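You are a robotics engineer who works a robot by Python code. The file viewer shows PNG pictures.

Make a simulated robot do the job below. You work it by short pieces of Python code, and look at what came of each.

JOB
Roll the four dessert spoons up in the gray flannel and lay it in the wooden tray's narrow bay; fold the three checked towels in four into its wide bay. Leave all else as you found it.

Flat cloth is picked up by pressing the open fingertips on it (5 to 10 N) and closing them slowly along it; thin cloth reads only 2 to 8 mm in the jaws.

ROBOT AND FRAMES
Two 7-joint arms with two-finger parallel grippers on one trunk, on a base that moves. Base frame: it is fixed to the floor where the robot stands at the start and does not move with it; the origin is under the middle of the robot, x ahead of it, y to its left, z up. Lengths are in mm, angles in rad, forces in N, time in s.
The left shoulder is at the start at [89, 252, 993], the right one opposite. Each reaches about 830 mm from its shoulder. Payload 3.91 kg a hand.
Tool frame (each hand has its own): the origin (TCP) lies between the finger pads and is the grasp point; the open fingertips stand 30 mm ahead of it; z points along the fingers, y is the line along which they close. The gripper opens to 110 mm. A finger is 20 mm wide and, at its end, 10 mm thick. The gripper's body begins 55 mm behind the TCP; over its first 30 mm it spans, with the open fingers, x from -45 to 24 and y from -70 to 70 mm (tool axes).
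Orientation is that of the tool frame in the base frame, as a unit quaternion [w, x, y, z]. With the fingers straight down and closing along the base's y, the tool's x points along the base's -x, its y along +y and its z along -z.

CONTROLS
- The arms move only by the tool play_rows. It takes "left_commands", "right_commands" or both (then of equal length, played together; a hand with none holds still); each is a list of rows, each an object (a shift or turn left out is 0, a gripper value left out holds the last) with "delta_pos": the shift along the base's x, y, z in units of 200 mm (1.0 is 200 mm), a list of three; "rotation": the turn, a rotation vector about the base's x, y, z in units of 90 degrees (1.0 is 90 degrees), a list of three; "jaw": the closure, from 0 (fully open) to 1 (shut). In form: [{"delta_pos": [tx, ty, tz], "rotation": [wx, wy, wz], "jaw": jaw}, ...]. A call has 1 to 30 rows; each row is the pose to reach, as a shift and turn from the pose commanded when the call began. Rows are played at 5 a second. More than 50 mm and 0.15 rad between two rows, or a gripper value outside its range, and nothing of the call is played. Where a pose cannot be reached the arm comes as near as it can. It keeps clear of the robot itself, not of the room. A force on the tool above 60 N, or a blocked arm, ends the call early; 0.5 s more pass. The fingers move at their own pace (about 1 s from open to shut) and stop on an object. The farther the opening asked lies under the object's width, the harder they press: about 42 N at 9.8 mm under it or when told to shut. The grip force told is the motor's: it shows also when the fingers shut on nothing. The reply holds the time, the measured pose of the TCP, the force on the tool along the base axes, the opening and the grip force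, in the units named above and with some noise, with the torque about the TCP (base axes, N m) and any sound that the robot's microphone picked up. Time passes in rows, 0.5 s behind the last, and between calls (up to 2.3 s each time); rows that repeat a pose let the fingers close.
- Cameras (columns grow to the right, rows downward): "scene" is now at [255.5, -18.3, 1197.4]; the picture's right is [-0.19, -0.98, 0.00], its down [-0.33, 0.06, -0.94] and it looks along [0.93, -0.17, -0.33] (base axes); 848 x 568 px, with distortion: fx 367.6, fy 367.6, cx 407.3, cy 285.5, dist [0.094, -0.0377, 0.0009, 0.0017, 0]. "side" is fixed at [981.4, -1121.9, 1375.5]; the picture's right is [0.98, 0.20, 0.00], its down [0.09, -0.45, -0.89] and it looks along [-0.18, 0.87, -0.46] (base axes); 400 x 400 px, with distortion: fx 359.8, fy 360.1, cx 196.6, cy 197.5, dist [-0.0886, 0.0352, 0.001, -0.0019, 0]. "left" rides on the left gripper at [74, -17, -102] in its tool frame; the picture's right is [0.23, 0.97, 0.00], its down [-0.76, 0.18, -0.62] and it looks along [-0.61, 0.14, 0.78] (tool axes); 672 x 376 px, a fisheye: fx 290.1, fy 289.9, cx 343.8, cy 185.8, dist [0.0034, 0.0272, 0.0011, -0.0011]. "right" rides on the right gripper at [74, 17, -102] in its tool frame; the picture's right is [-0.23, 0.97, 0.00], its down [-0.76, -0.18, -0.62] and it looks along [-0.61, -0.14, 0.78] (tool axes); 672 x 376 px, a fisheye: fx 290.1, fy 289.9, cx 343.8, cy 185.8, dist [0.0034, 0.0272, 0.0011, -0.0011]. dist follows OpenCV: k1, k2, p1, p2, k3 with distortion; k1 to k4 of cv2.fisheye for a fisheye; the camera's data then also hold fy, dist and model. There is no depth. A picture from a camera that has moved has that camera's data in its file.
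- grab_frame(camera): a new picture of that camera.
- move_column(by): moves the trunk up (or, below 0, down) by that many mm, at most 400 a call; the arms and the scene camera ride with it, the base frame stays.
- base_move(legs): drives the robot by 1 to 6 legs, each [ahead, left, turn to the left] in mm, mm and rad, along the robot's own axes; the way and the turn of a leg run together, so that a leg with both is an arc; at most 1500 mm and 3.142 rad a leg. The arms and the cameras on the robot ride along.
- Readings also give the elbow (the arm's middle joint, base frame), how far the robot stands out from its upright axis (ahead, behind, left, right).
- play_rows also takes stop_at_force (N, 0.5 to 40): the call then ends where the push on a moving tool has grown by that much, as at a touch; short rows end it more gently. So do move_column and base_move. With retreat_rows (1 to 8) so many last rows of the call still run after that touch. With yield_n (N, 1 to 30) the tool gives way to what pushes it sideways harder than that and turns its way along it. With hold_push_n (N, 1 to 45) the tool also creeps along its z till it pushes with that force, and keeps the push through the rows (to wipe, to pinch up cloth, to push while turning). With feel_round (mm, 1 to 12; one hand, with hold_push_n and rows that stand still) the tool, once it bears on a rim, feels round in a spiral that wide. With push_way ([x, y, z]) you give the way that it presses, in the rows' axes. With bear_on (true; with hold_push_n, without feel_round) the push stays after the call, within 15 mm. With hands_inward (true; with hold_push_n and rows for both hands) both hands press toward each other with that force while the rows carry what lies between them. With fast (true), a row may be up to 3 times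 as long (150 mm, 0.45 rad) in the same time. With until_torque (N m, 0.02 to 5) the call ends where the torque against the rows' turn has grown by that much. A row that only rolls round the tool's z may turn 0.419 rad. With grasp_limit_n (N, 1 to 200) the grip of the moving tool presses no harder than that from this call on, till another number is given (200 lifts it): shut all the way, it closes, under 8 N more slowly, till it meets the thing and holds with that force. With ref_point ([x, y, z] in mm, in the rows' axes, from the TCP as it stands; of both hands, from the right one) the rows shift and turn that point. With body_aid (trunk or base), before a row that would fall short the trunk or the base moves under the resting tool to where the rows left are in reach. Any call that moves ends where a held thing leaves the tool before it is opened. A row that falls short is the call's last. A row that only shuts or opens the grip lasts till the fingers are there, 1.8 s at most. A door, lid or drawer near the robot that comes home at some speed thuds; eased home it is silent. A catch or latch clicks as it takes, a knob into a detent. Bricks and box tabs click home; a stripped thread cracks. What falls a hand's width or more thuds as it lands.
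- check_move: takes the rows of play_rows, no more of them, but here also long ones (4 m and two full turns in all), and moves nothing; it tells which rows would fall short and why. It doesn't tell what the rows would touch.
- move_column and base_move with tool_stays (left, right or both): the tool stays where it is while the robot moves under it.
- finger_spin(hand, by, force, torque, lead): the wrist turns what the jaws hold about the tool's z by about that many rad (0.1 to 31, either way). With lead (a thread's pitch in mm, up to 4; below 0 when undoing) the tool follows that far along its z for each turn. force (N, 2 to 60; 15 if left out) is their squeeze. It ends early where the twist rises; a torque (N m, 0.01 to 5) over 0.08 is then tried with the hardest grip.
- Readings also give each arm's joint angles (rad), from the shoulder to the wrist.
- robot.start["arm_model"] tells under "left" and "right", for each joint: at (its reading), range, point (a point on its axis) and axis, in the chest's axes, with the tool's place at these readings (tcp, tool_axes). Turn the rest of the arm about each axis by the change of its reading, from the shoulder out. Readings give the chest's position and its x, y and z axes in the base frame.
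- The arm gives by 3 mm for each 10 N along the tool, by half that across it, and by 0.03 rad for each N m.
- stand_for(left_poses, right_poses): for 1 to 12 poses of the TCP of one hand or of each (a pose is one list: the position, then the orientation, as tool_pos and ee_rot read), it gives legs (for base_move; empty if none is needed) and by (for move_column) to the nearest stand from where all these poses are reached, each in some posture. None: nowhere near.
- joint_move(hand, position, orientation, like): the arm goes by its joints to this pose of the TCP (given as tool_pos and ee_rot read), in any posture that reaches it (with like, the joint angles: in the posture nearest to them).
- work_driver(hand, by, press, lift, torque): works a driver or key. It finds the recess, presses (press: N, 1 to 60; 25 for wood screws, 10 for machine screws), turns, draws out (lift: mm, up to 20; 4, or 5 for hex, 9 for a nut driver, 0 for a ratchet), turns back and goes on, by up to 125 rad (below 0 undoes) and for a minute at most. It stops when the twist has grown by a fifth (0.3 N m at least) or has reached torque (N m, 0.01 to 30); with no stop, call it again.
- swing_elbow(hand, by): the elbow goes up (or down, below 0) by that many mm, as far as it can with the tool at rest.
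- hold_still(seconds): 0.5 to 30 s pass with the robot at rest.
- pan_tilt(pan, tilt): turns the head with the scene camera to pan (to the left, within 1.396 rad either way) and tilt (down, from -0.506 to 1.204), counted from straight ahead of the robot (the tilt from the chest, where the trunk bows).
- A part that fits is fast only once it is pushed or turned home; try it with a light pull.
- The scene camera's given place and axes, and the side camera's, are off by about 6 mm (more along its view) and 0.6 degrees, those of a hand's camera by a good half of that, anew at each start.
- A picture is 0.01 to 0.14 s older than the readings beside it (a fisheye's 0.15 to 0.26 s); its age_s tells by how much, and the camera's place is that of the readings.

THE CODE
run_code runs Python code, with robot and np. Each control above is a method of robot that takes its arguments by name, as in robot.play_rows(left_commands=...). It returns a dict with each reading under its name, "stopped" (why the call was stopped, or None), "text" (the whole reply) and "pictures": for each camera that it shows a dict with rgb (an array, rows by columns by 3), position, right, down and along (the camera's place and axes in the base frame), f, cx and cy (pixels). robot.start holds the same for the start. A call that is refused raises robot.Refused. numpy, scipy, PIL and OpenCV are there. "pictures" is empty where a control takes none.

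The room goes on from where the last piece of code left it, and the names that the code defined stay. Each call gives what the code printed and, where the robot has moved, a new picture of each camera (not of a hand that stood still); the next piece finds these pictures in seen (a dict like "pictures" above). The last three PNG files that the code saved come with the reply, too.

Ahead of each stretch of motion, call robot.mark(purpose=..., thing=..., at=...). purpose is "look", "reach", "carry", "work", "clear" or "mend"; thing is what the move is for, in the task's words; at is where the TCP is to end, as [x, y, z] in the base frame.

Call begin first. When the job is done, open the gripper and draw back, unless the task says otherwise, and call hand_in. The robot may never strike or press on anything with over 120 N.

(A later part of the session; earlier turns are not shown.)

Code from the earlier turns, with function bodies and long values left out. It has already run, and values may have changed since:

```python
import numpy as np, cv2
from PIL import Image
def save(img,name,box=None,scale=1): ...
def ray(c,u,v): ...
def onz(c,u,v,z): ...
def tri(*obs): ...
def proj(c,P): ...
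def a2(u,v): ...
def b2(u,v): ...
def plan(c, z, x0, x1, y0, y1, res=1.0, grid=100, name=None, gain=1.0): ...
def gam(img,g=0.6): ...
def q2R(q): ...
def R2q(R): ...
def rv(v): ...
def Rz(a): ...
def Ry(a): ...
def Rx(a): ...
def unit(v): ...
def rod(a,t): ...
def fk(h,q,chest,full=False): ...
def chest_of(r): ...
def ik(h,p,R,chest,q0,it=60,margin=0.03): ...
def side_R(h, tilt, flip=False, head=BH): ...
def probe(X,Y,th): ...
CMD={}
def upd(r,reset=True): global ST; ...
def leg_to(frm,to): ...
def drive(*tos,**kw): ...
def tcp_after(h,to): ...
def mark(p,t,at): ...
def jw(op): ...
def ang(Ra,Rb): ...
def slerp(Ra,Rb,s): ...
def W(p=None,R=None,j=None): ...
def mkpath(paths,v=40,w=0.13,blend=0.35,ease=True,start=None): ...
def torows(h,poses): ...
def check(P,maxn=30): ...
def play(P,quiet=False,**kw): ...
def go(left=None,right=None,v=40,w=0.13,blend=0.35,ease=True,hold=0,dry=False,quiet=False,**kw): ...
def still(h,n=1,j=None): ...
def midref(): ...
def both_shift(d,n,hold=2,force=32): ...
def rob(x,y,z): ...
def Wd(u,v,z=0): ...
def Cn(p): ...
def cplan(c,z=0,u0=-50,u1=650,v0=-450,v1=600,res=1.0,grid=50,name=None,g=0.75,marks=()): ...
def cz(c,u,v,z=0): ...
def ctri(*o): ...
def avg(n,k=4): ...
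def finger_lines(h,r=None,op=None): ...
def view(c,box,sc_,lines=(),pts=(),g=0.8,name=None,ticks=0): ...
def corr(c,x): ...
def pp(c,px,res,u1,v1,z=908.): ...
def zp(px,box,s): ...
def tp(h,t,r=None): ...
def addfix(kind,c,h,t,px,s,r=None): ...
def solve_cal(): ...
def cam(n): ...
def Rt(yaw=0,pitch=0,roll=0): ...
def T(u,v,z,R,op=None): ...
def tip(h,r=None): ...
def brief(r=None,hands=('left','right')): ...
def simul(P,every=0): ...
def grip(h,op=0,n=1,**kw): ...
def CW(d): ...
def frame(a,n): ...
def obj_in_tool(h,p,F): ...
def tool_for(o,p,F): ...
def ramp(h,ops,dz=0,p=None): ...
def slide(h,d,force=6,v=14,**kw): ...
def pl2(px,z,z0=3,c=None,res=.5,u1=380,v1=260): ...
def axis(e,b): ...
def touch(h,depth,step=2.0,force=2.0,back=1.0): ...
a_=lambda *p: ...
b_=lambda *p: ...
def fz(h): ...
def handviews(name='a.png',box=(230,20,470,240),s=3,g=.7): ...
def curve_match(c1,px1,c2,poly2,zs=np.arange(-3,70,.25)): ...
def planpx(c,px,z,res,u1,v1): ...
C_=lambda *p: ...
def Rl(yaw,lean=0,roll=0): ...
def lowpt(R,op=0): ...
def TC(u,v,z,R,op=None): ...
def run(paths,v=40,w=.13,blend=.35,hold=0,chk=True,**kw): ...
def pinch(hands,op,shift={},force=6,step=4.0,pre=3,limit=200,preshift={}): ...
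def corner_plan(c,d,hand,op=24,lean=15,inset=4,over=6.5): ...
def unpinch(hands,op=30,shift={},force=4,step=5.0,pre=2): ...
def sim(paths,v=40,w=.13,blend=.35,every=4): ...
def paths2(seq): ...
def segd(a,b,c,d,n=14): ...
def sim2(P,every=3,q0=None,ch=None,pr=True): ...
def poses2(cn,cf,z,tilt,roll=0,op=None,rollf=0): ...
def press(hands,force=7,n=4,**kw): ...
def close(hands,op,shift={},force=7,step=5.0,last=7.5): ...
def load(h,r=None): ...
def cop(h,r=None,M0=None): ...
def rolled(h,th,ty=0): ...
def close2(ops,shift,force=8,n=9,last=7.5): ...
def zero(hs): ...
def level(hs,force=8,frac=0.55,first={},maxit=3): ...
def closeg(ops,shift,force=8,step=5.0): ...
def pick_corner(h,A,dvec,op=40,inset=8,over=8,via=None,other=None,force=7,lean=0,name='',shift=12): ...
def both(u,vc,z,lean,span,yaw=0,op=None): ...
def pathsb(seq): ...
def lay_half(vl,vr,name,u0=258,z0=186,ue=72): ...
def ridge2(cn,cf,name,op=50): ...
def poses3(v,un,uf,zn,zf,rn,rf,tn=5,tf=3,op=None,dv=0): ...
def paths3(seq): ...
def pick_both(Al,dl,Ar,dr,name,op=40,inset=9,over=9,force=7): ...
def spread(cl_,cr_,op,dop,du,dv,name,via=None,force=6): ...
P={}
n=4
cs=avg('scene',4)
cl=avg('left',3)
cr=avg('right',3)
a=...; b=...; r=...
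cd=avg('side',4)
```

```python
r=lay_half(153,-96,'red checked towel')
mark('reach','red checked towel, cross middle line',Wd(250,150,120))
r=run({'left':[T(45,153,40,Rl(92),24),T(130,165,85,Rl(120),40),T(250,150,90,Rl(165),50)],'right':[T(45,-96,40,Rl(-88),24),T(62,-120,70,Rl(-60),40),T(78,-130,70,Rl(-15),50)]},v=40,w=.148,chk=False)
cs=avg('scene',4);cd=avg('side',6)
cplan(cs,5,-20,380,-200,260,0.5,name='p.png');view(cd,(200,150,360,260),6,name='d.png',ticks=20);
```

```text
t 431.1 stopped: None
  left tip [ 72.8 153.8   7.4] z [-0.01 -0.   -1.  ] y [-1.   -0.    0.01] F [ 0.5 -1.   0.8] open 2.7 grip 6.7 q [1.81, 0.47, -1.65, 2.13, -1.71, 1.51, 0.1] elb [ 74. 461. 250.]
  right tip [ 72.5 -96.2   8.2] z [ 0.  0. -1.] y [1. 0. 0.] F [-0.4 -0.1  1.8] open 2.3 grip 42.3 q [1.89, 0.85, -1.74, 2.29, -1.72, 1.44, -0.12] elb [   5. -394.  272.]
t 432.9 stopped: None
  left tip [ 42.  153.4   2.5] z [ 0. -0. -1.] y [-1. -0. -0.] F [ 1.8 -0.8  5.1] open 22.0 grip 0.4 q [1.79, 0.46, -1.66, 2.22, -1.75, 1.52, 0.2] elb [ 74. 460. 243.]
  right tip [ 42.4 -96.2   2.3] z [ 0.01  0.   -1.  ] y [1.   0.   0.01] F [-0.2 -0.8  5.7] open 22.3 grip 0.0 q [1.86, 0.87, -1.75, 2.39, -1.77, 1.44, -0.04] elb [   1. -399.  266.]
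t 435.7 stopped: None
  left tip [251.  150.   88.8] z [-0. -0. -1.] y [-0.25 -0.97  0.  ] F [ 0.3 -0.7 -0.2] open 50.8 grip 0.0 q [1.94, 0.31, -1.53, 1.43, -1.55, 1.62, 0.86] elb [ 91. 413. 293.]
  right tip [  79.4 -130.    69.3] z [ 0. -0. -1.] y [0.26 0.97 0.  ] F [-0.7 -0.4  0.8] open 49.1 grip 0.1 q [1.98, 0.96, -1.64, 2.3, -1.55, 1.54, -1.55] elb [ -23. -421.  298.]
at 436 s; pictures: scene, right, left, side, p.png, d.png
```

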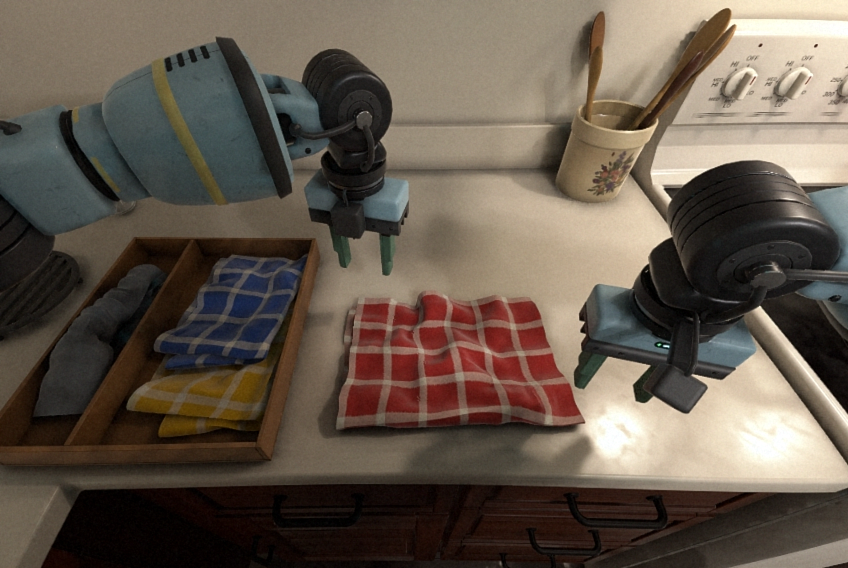

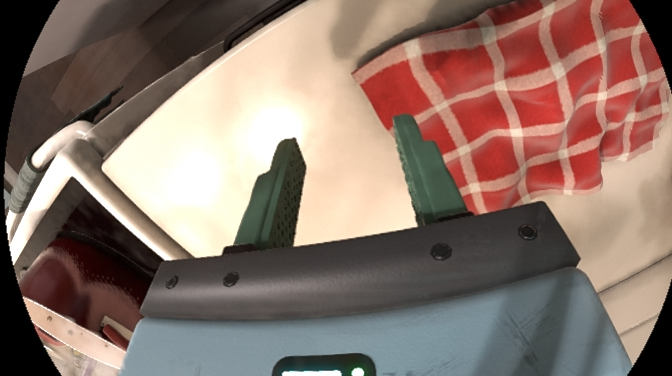

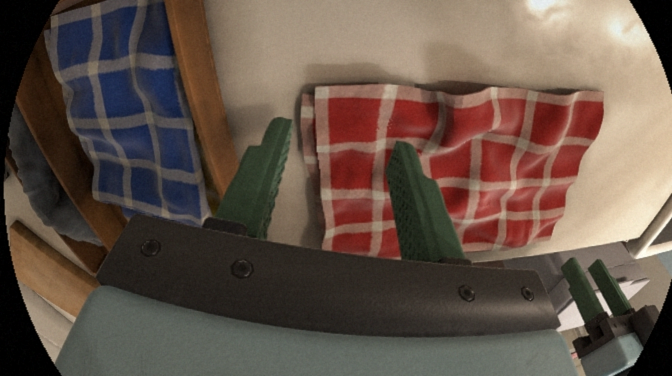

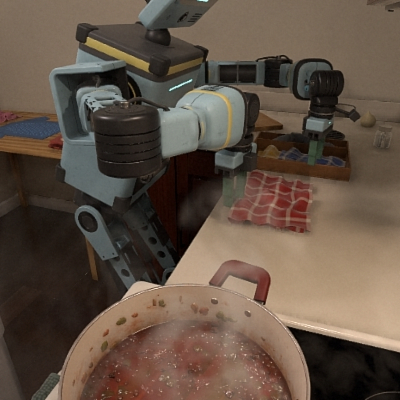

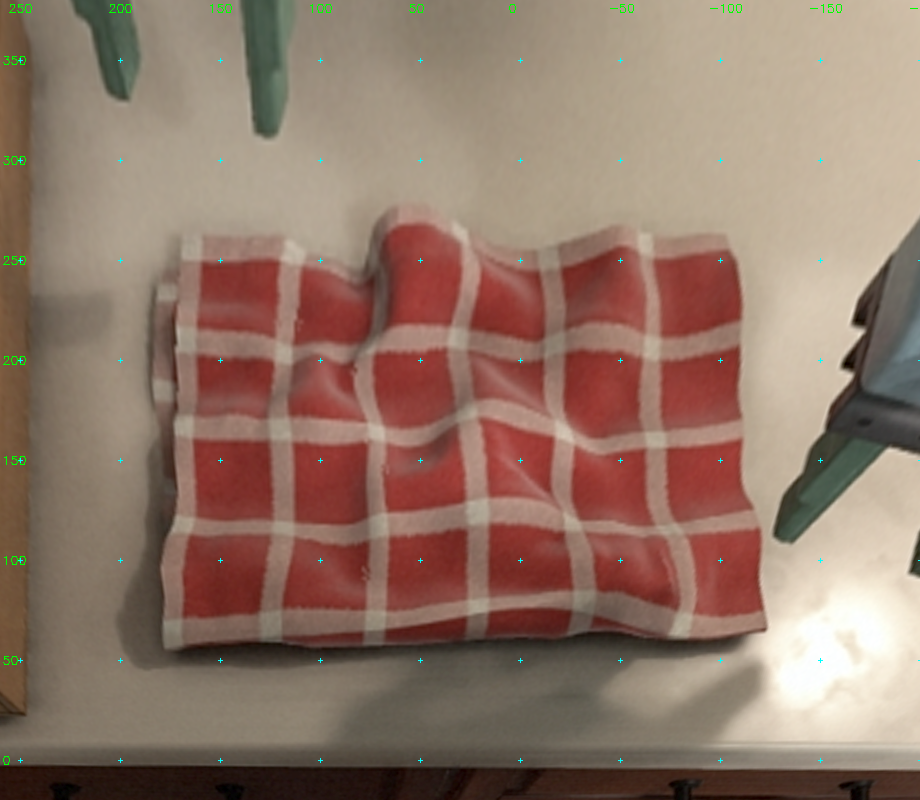

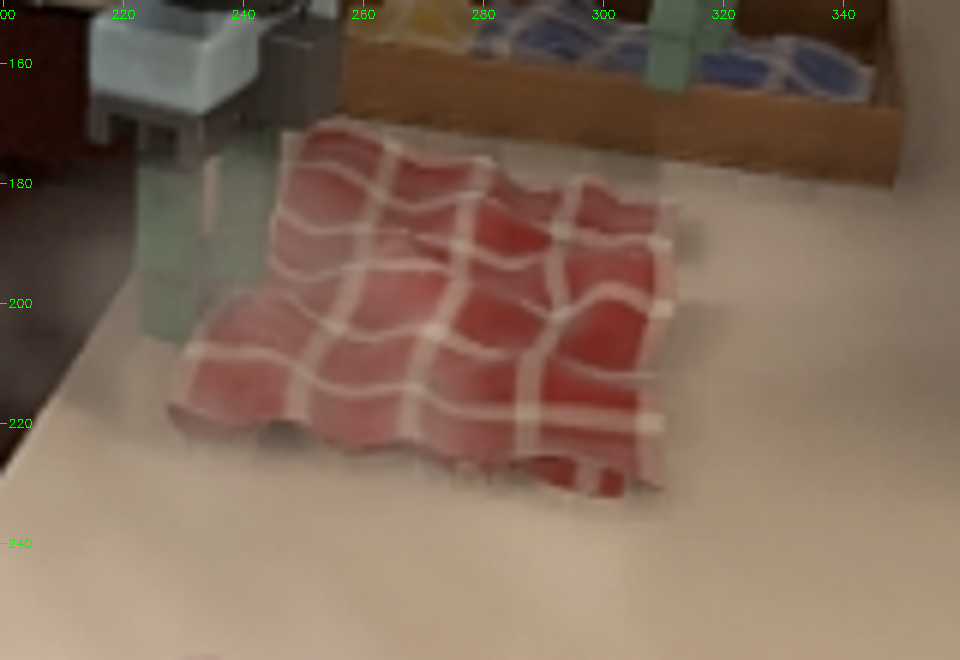

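```python
ok=ridge2((78,27),(213,36),'red checked towel',op=54)
```

```text
t 439.5 stopped: None
  left tip [214.5  36.3   2.2] z [-0.03 -0.   -1.  ] y [ 0.07 -1.    0.  ] F [0.3 0.9 9.3] open 53.6 grip 0.0 q [1.81, 0.03, -1.61, 1.27, -1.64, 1.51, 1.32] elb [ 97. 318. 246.]
  right tip [79.3 27.4  2.6] z [ 0.04  0.01 -1.  ] y [-0.07  1.    0.01] F [-0.  -2.1  8.1] open 52.0 grip 0.1 q [1.87, 0.44, -1.72, 2.11, -1.74, 1.44, -1.52] elb [  76. -280.  264.]
  left cop [ 6.7 -5.2] of 32 roll 0
  right cop [-2.5  4.9] of 31 roll 0
at 440 s; pictures: scene, right, left, side, pre.png
```

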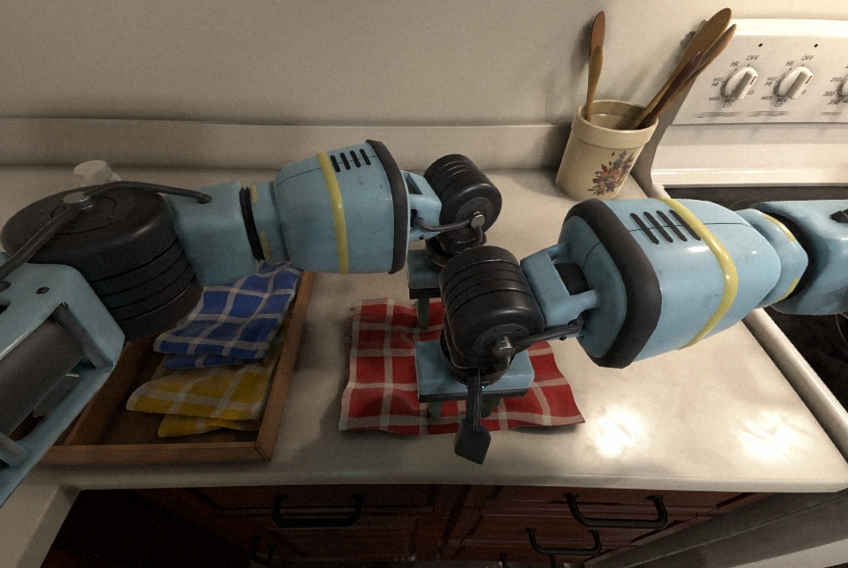

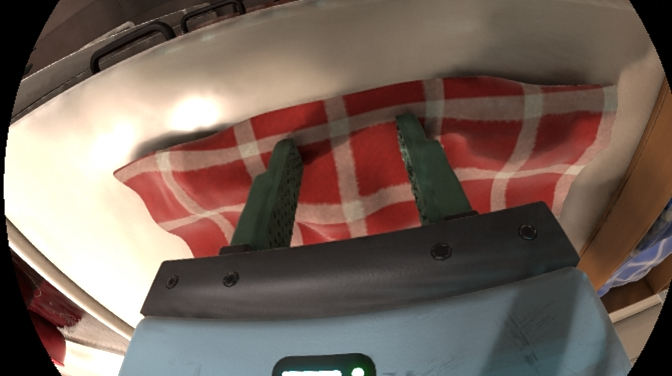

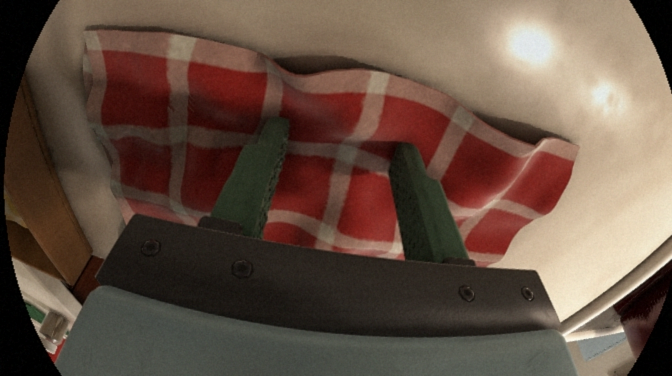

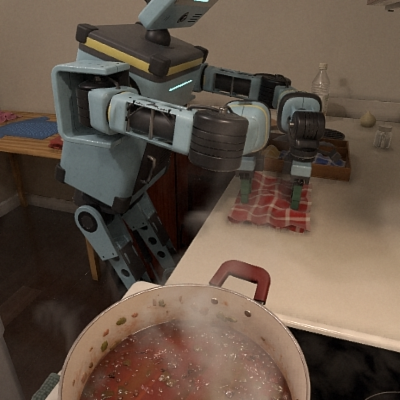

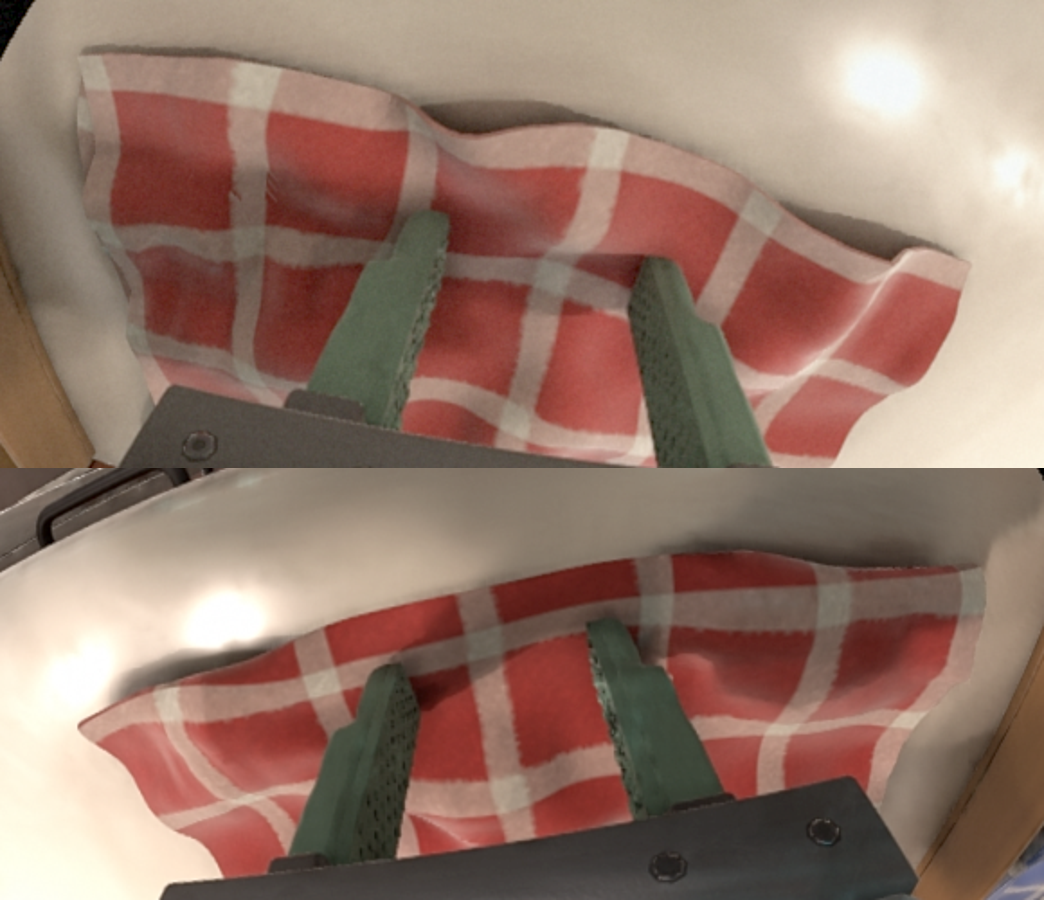

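```python
r=closeg({'left':54,'right':54},{'left':[-1,16,0],'right':[-1,16,0]},force=8,step=4.1)
a,b=tip('right'),tip('left');sp=np.linalg.norm((a-b)[:2]);print(sp)
if min(r['left_opening'],r['right_opening'])>0.8:
    mark('carry','red checked towel',Wd(230,130,220))
    r=run(paths2([((a[0],a[1]),(b[0],b[1]),28,2),((92,130),(92+sp+2,130),188,4,16,None,3)]),v=28,chk=False,hold=1)
    cd=avg('side',6);view(cd,(210,100,370,230),5,name='d.png',ticks=20);cs=avg('scene',3);cl=avg('left',3);cr=avg('right',3)
```

```text
t 442.5 stopped: None
  left tip [212.7  50.9   2.3] z [-0.03 -0.01 -1.  ] y [ 0.07 -1.    0.01] F [-0.  -3.1  7.5] open 5.6 grip 6.7 q [1.81, 0.08, -1.61, 1.33, -1.64, 1.5, 1.32] elb [ 97. 335. 246.]
  right tip [78.1 42.6  3.4] z [ 0.04  0.   -1.  ] y [-0.07  1.    0.  ] F [-0.1 -2.5  9.1] open 7.0 grip 12.6 q [1.87, 0.39, -1.72, 2.09, -1.74, 1.45, -1.5] elb [  82. -264.  264.]
134.85566358147514
t 444.8 stopped: None
  left tip [229.5 131.7 187.1] z [-0.07  0.05 -1.  ] y [ 0.01 -1.   -0.05] F [-0.  -0.7 -0.2] open 3.8 grip 42.2 q [2.15, 0.22, -1.54, 1.32, -1.33, 1.78, 1.14] elb [ 88. 381. 362.]
  right tip [ 92.1 130.6 188.1] z [ 0.07  0.28 -0.96] y [0.   0.96 0.28] F [-0.  -1.5  0.6] open 2.5 grip 41.6 q [2.08, 0.3, -1.38, 1.96, -1.44, 1.46, -1.44] elb [  86. -233.  342.]
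at 446 s; pictures: scene, right, left, side, d.png
```

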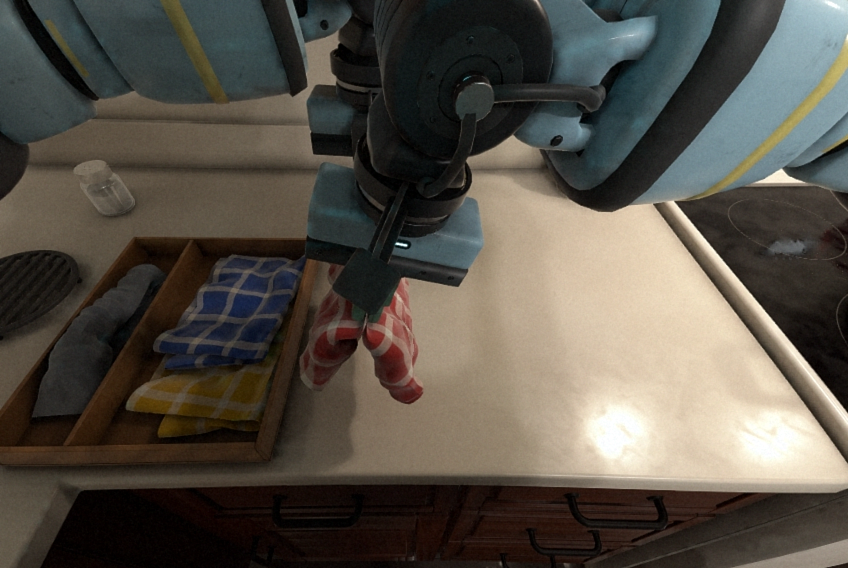

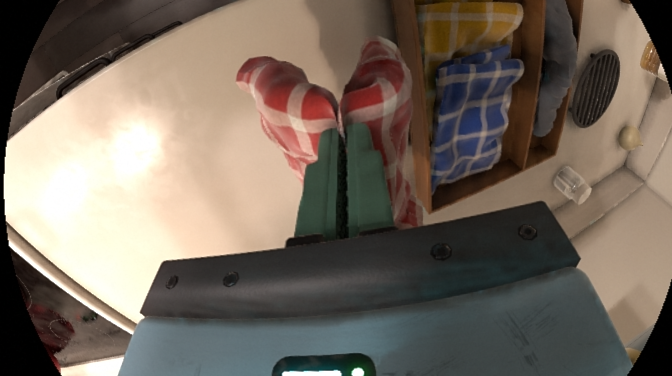

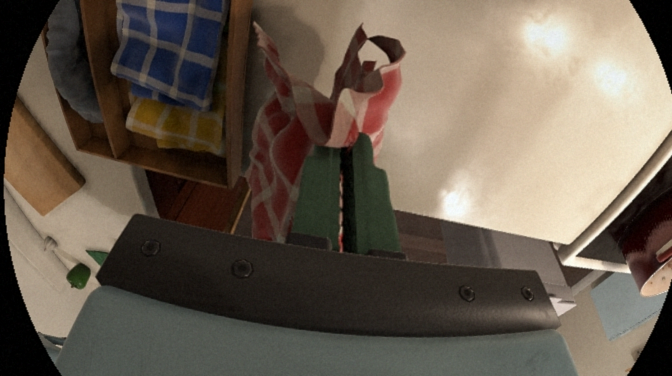

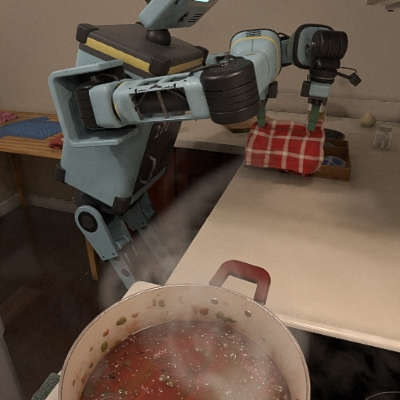

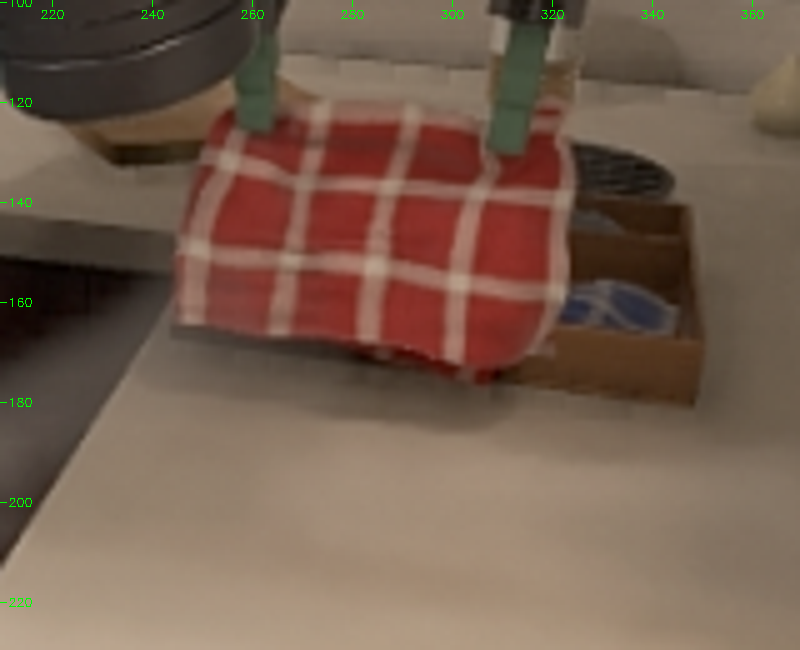

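```python
print('near right',ctri((cs,412,403),(cd,247,164.5)),'far right outer',ctri((cl,362,24),(cd,315,171)),'inner',ctri((cl,372,62),(cd,309,175.5)),'near left',ctri((cs,318,391),(cr,380,38)))
un,uf=110,246
seq=[(250,96,232,200,198,32,7),(442,104,240,198,192,58,16,5),(444,un,uf,146,142,58,20,5),(404,un,uf,128,124,52,20,6),(300,un,uf,40,38,32,16,8)]
print(sim2(mkpath(paths3(seq),30,.12,blend=.25),2))
```

```text
near right (array([62.6, 87.5, 70.1]), [4.4, 4.4]) far right outer (array([263.6, 131.2,  60.3]), [6.0, 6.0]) inner (array([240. , 112.7,  53.8]), [3.1, 3.1]) near left (array([ 68.9, 191.4,  84.9]), [5.4, 5.4])
0 [ 90. 136. 218.] gap 52 err 0 0 L [ 2.2  0.3 -1.5  1.4 -1.3  1.8  1.1] R [ 2.1  0.3 -1.4  1.9 -1.5  1.4 -1.4] elbL [ 86. 393. 363.] elbR [  87. -226.  340.]
2 [ 92. 192. 222.] gap 54 err 0 0 L [ 2.2  0.4 -1.6  1.4 -1.3  1.8  1.1] R [ 2.   0.2 -1.4  1.9 -1.5  1.3 -1.4] elbL [ 75. 438. 365.] elbR [  93. -193.  331.]
4 [ 94. 249. 224.] gap 56 err 0 0 L [ 2.2  0.5 -1.6  1.5 -1.4  1.9  1. ] R [ 2.   0.1 -1.4  1.8 -1.6  1.2 -1.4] elbL [ 59. 478. 365.] elbR [  96. -159.  317.]
6 [ 97. 307. 221.] gap 59 err 0 0 L [ 2.2  0.6 -1.6  1.5 -1.4  1.9  0.9] R [ 1.9 -0.  -1.4  1.7 -1.7  1.1 -1.4] elbL [ 41. 511. 363.] elbR [  95. -123.  299.]
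8 [ 99. 365. 217.] gap 62 err 0 0 L [ 2.2  0.7 -1.6  1.6 -1.5  1.9  0.8] R [ 1.9 -0.2 -1.4  1.5 -1.8  0.9 -1.4] elbL [ 22. 540. 360.] elbR [ 88. -84. 278.]
10 [102. 416. 207.] gap 64 err 0 0 L [ 2.2  0.8 -1.7  1.5 -1.6  1.9  0.7] R [ 1.8 -0.3 -1.4  1.4 -1.9  0.8 -1.4] elbL [  6. 561. 354.] elbR [ 76. -48. 256.]
12 [107. 407. 157.] gap 62 err 0 0 L [ 2.1  0.8 -1.7  1.6 -1.6  1.9  0.8] R [ 1.7 -0.2 -1.5  1.4 -2.   0.7 -1.4] elbL [ 18. 552. 337.] elbR [ 76. -57. 232.]
14 [107. 360. 129.] gap 60 err 0 0 L [ 2.1  0.7 -1.7  1.6 -1.6  1.8  0.9] R [ 1.8 -0.1 -1.5  1.5 -2.   0.8 -1.3] elbL [ 39. 527. 325.] elbR [ 86. -88. 238.]
16 [106. 317.  92.] gap 58 err 0 0 L [ 2.   0.6 -1.7  1.6 -1.6  1.7  1. ] R [ 1.8 -0.1 -1.6  1.6 -2.   0.9 -1.3] elbL [ 57. 502. 306.] elbR [  90. -110.  240.]
18 [106. 284.  65.] gap 57 err 0 0 L [ 2.   0.5 -1.7  1.5 -1.6  1.7  1. ] R [ 1.8 -0.  -1.6  1.7 -2.   1.  -1.3] elbL [ 69. 480. 291.] elbR [  93. -124.  242.]
(np.float64(51.58017462761936), np.float64(0.30050905510863857))
at 446 s; pictures: none, as the robot has not moved
```

```python
seq=[(250,96,232,202,200,32,7),(442,104,240,200,198,58,15,5),(444,un,uf,146,152,58,19,5),(404,un,uf,128,132,52,20,6),(300,un,uf,42,40,32,16,8)]
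mark('carry','red checked towel',Wd(uf,300,70))
r=run(paths3(seq),v=30,w=.12,chk=True,blend=.25)
cl=avg('left',6);cr=avg('right',6)
a=view(cl,(130,0,470,240),2.8,g=.5);b=view(cr,(260,0,600,240),2.8,g=.6);Image.fromarray(np.vstack([a,b])).save('l.png')
```

```text
check 20 rows: every row is in reach
t 450.3 stopped: None
  left tip [246.6 301.4  38.7] z [-0.06  0.28 -0.96] y [ 0.01 -0.96 -0.28] F [-0.1 -0.3 -0.4] open 3.8 grip 42.6 q [2.07, 0.5, -1.91, 1.52, -1.52, 1.59, 1.01] elb [ 70. 473. 321.]
  right tip [110.5 300.1  41.8] z [ 0.13  0.53 -0.84] y [-0.    0.85  0.53] F [ 0.2 -1.6  0.6] open 2.5 grip 42.0 q [1.79, -0.03, -1.62, 1.67, -1.94, 1.01, -1.33] elb [  93. -124.  240.]
at 450 s; pictures: scene, right, left, side, l.png
```

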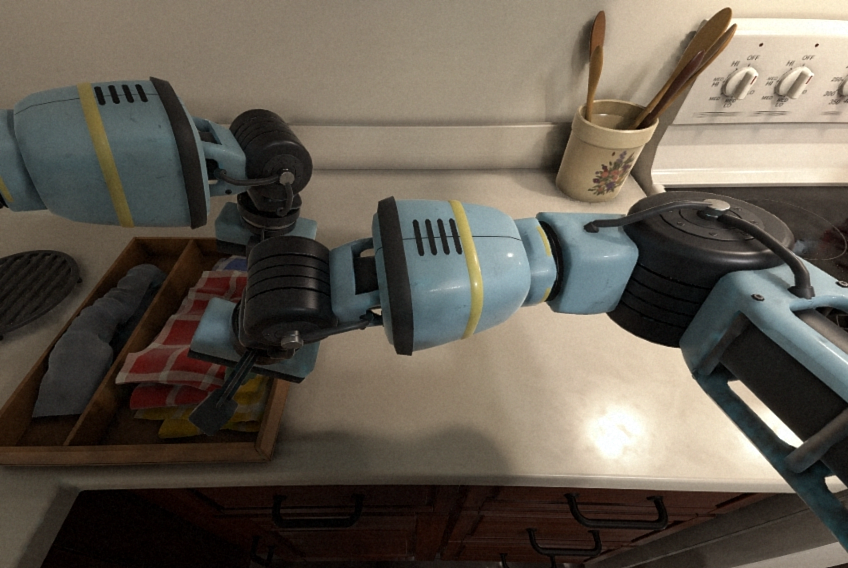

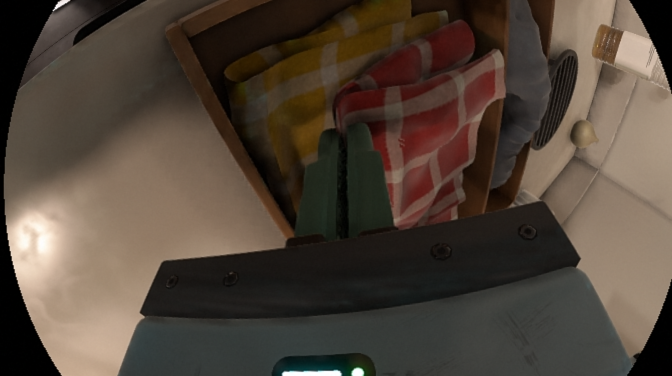

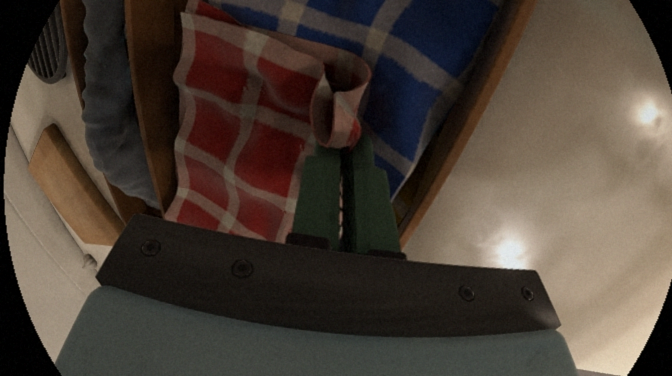

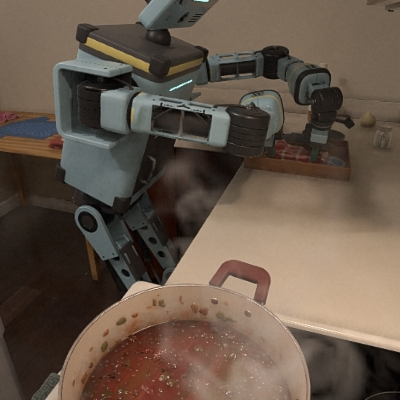

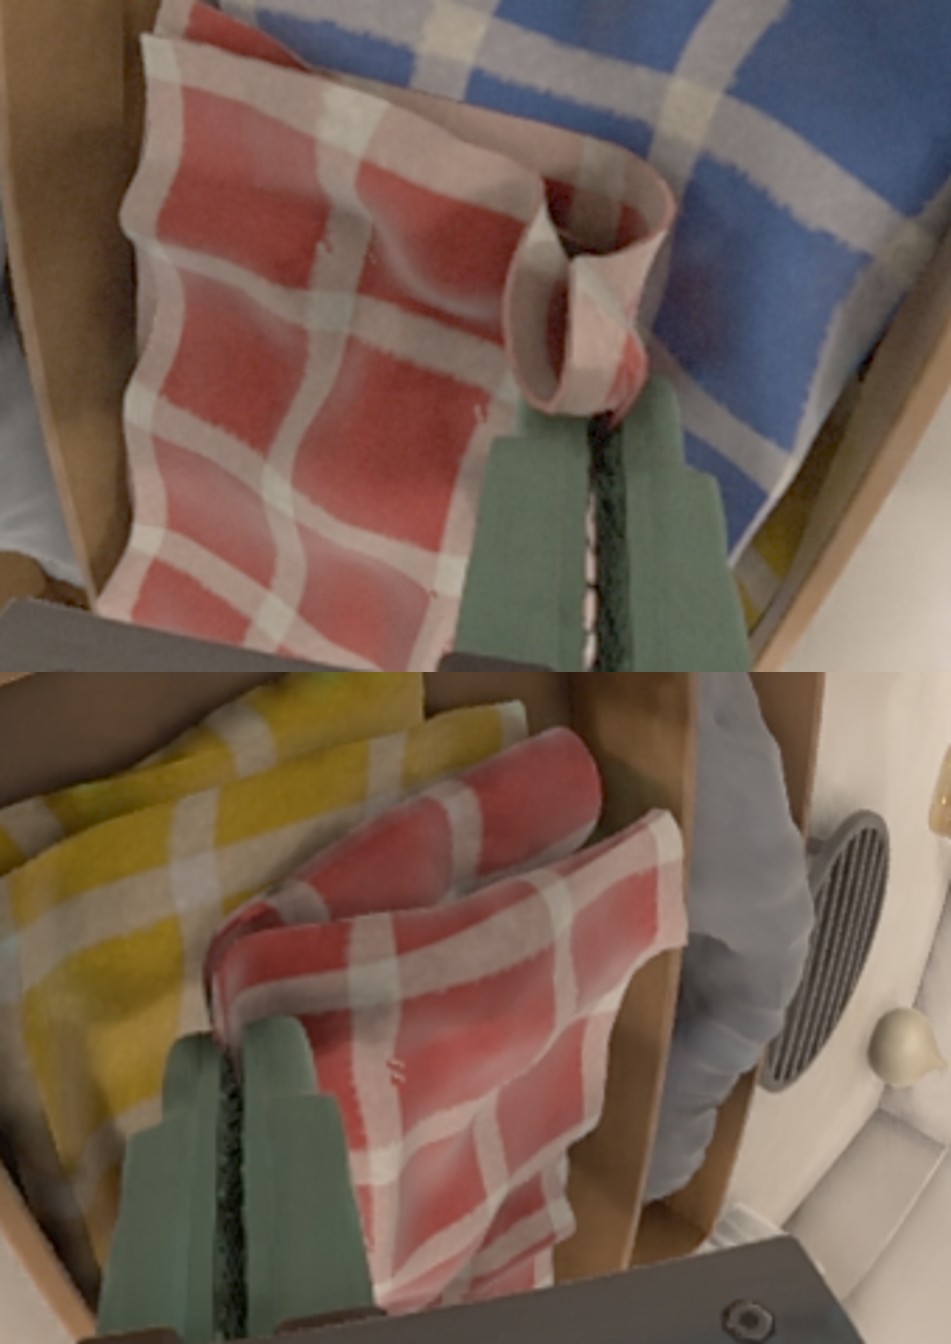

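```python
seq=[(295,un,uf,38,35,30,14,8,3,0),(295,un,uf,38,35,30,14,8,3,9),(296,un,uf,40,37,30,14,8,3,15),(290,un,uf,52,49,30,14,8,3,15),(277,un,uf,78,76,30,14,8,3,15)]
mark('clear','red checked towel',Wd(uf,278,105))
play(paths3(seq),quiet=True)
mark('reach','red checked towel, smooth it',Wd(300,330,140))
r=run({'left':[T(255,285,112,Rl(165),30),T(290,325,118,Rl(105),84)],'right':[T(110,215,118,Rt(0,0,18),30),T(120,-40,130,Rl(0,0),60)]},chk=False,w=.145)
cs=avg('scene',4);view(cs,(105,225,325,440),4.6,name='s.png',ticks=20,g=.55);cd=avg('side',6);view(cd,(235,110,365,200),7,name='d.png',ticks=20,g=.6);cl=avg('left',3)
```

```text
t 459.3 stopped: None
  left tip [291.1 327.  116.1] z [-0.  0. -1.] y [-0.96 -0.26  0.  ] F [ 0.1 -0.6 -0.5] open 84.4 grip 0.1 q [2.1, 0.64, -1.72, 1.4, -1.42, 1.57, -0.55] elb [ 47. 514. 334.]
  right tip [120.6 -39.7 129.8] z [-0.  0. -1.] y [0. 1. 0.] F [-0.6 -0.7  0.7] open 61.0 grip 0.1 q [2.07, 0.64, -1.54, 2.05, -1.4, 1.62, -1.72] elb [  45. -338.  329.]
at 459 s; pictures: scene, right, left, side, s.png, d.png
```

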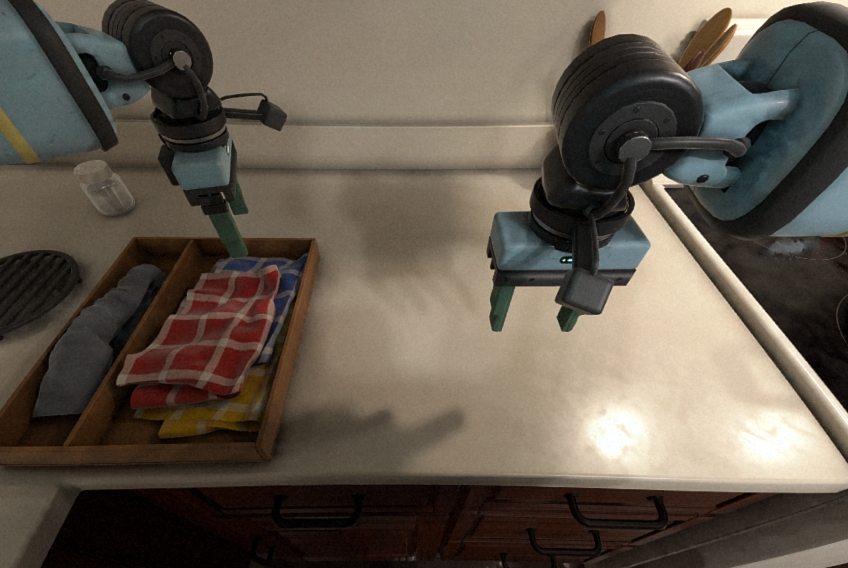

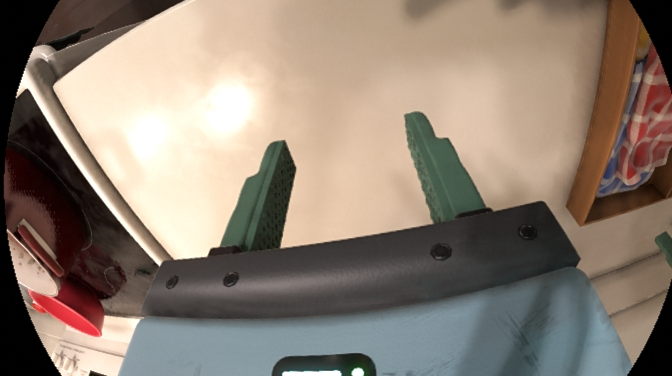

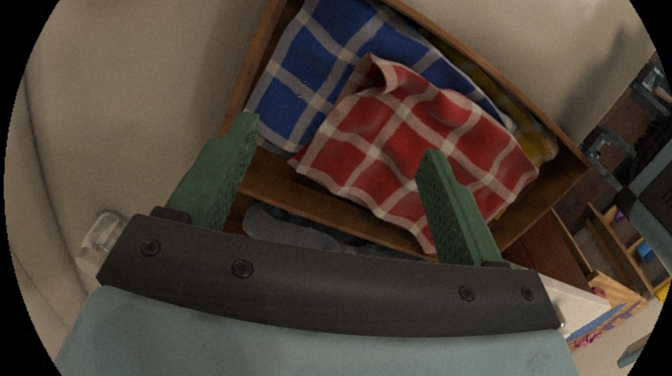

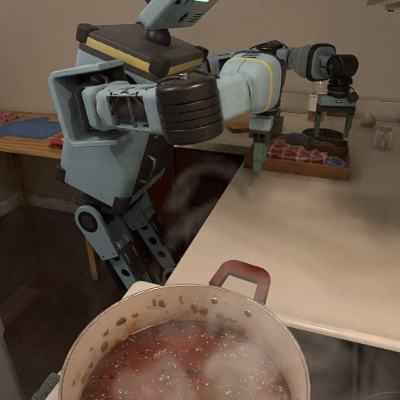

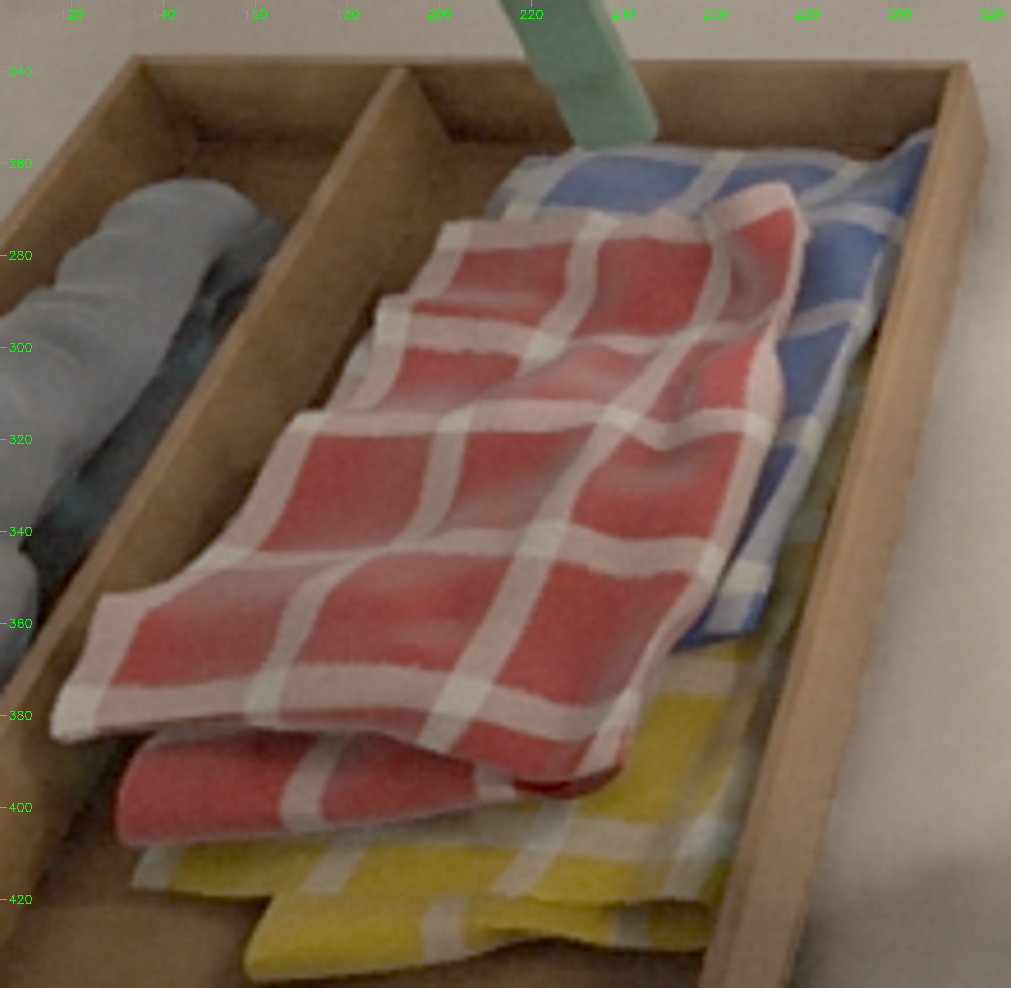

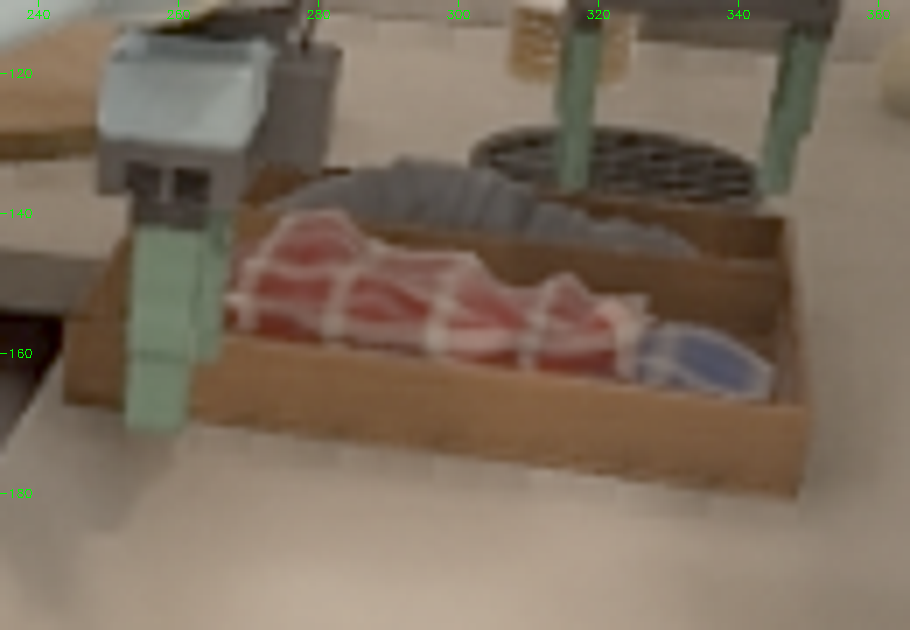

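```python
print(ctri((cs,274,265),(cl,375,58)),ctri((cs,116,381),(cl,430,256)))
mark('work','red checked towel, pat it flat',Wd(213,282,52))
r=run({'left':[T(213,316,80,Rl(90),84),T(213,304,58,Rl(90),84),T(213,285,32,Rl(90),84),T(213,283,22,Rl(90),84)]},chk=False,v=26,w=.14,quiet=True)
r=press(('left',),8,3)
mark('work','red checked towel, pat it flat',Wd(148,398,52))
r=run({'left':[T(213,287,72,Rl(90),84),T(150,398,80,Rl(90),84),T(148,398,22,Rl(90),84)]},chk=False,v=32,quiet=True)
r=press(('left',),8,3)
mark('clear','red checked towel',Wd(130,170,230))
r=run({'left':[T(148,398,85,Rl(90),84),T(250,300,170,Rl(110),100)]},chk=False,w=.145)
cs=avg('scene',5);view(cs,(0,225,335,475),3.3,name='s.png',ticks=20,g=.55);cd=avg('side',6);view(cd,(235,110,365,200),7,name='d.png',ticks=20,g=.6)
cl=avg('left',5);view(cl,(150,0,620,270),2.4,name='l.png',g=.55)
```

```text
(array([284.2, 290.7,  56.5]), [2.3, 2.3]) (array([107.4, 444.8,  39. ]), [3.7, 3.7])
t 462.1 stopped: None
  left tip [213.4 284.8  18.2] z [-0.  0. -1.] y [-1.   -0.01  0.  ] F [-0.8  0.3  5.7] open 84.4 grip 0.1 q [1.97, 0.7, -1.78, 1.76, -1.56, 1.39, -0.51] elb [ 39. 532. 294.]
t 465.5 stopped: None
  left tip [148.  397.   21.7] z [-0.01  0.01 -1.  ] y [-1.    0.    0.01] F [ 0.7 -1.1  7.1] open 84.4 grip 0.0 q [1.99, 1.09, -1.8, 2.02, -1.61, 1.42, -0.64] elb [-56. 622. 292.]
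t 467.3 stopped: None
  left tip [250.2 300.1 167.1] z [ 0.01 -0.   -1.  ] y [-0.94 -0.34 -0.01] F [ 0.5 -0.7 -0.1] open 98.6 grip 0.0 q [2.18, 0.67, -1.65, 1.57, -1.37, 1.65, -0.32] elb [ 36. 522. 356.]
at 467 s; pictures: scene, left, side, s.png, d.png, l.png
```

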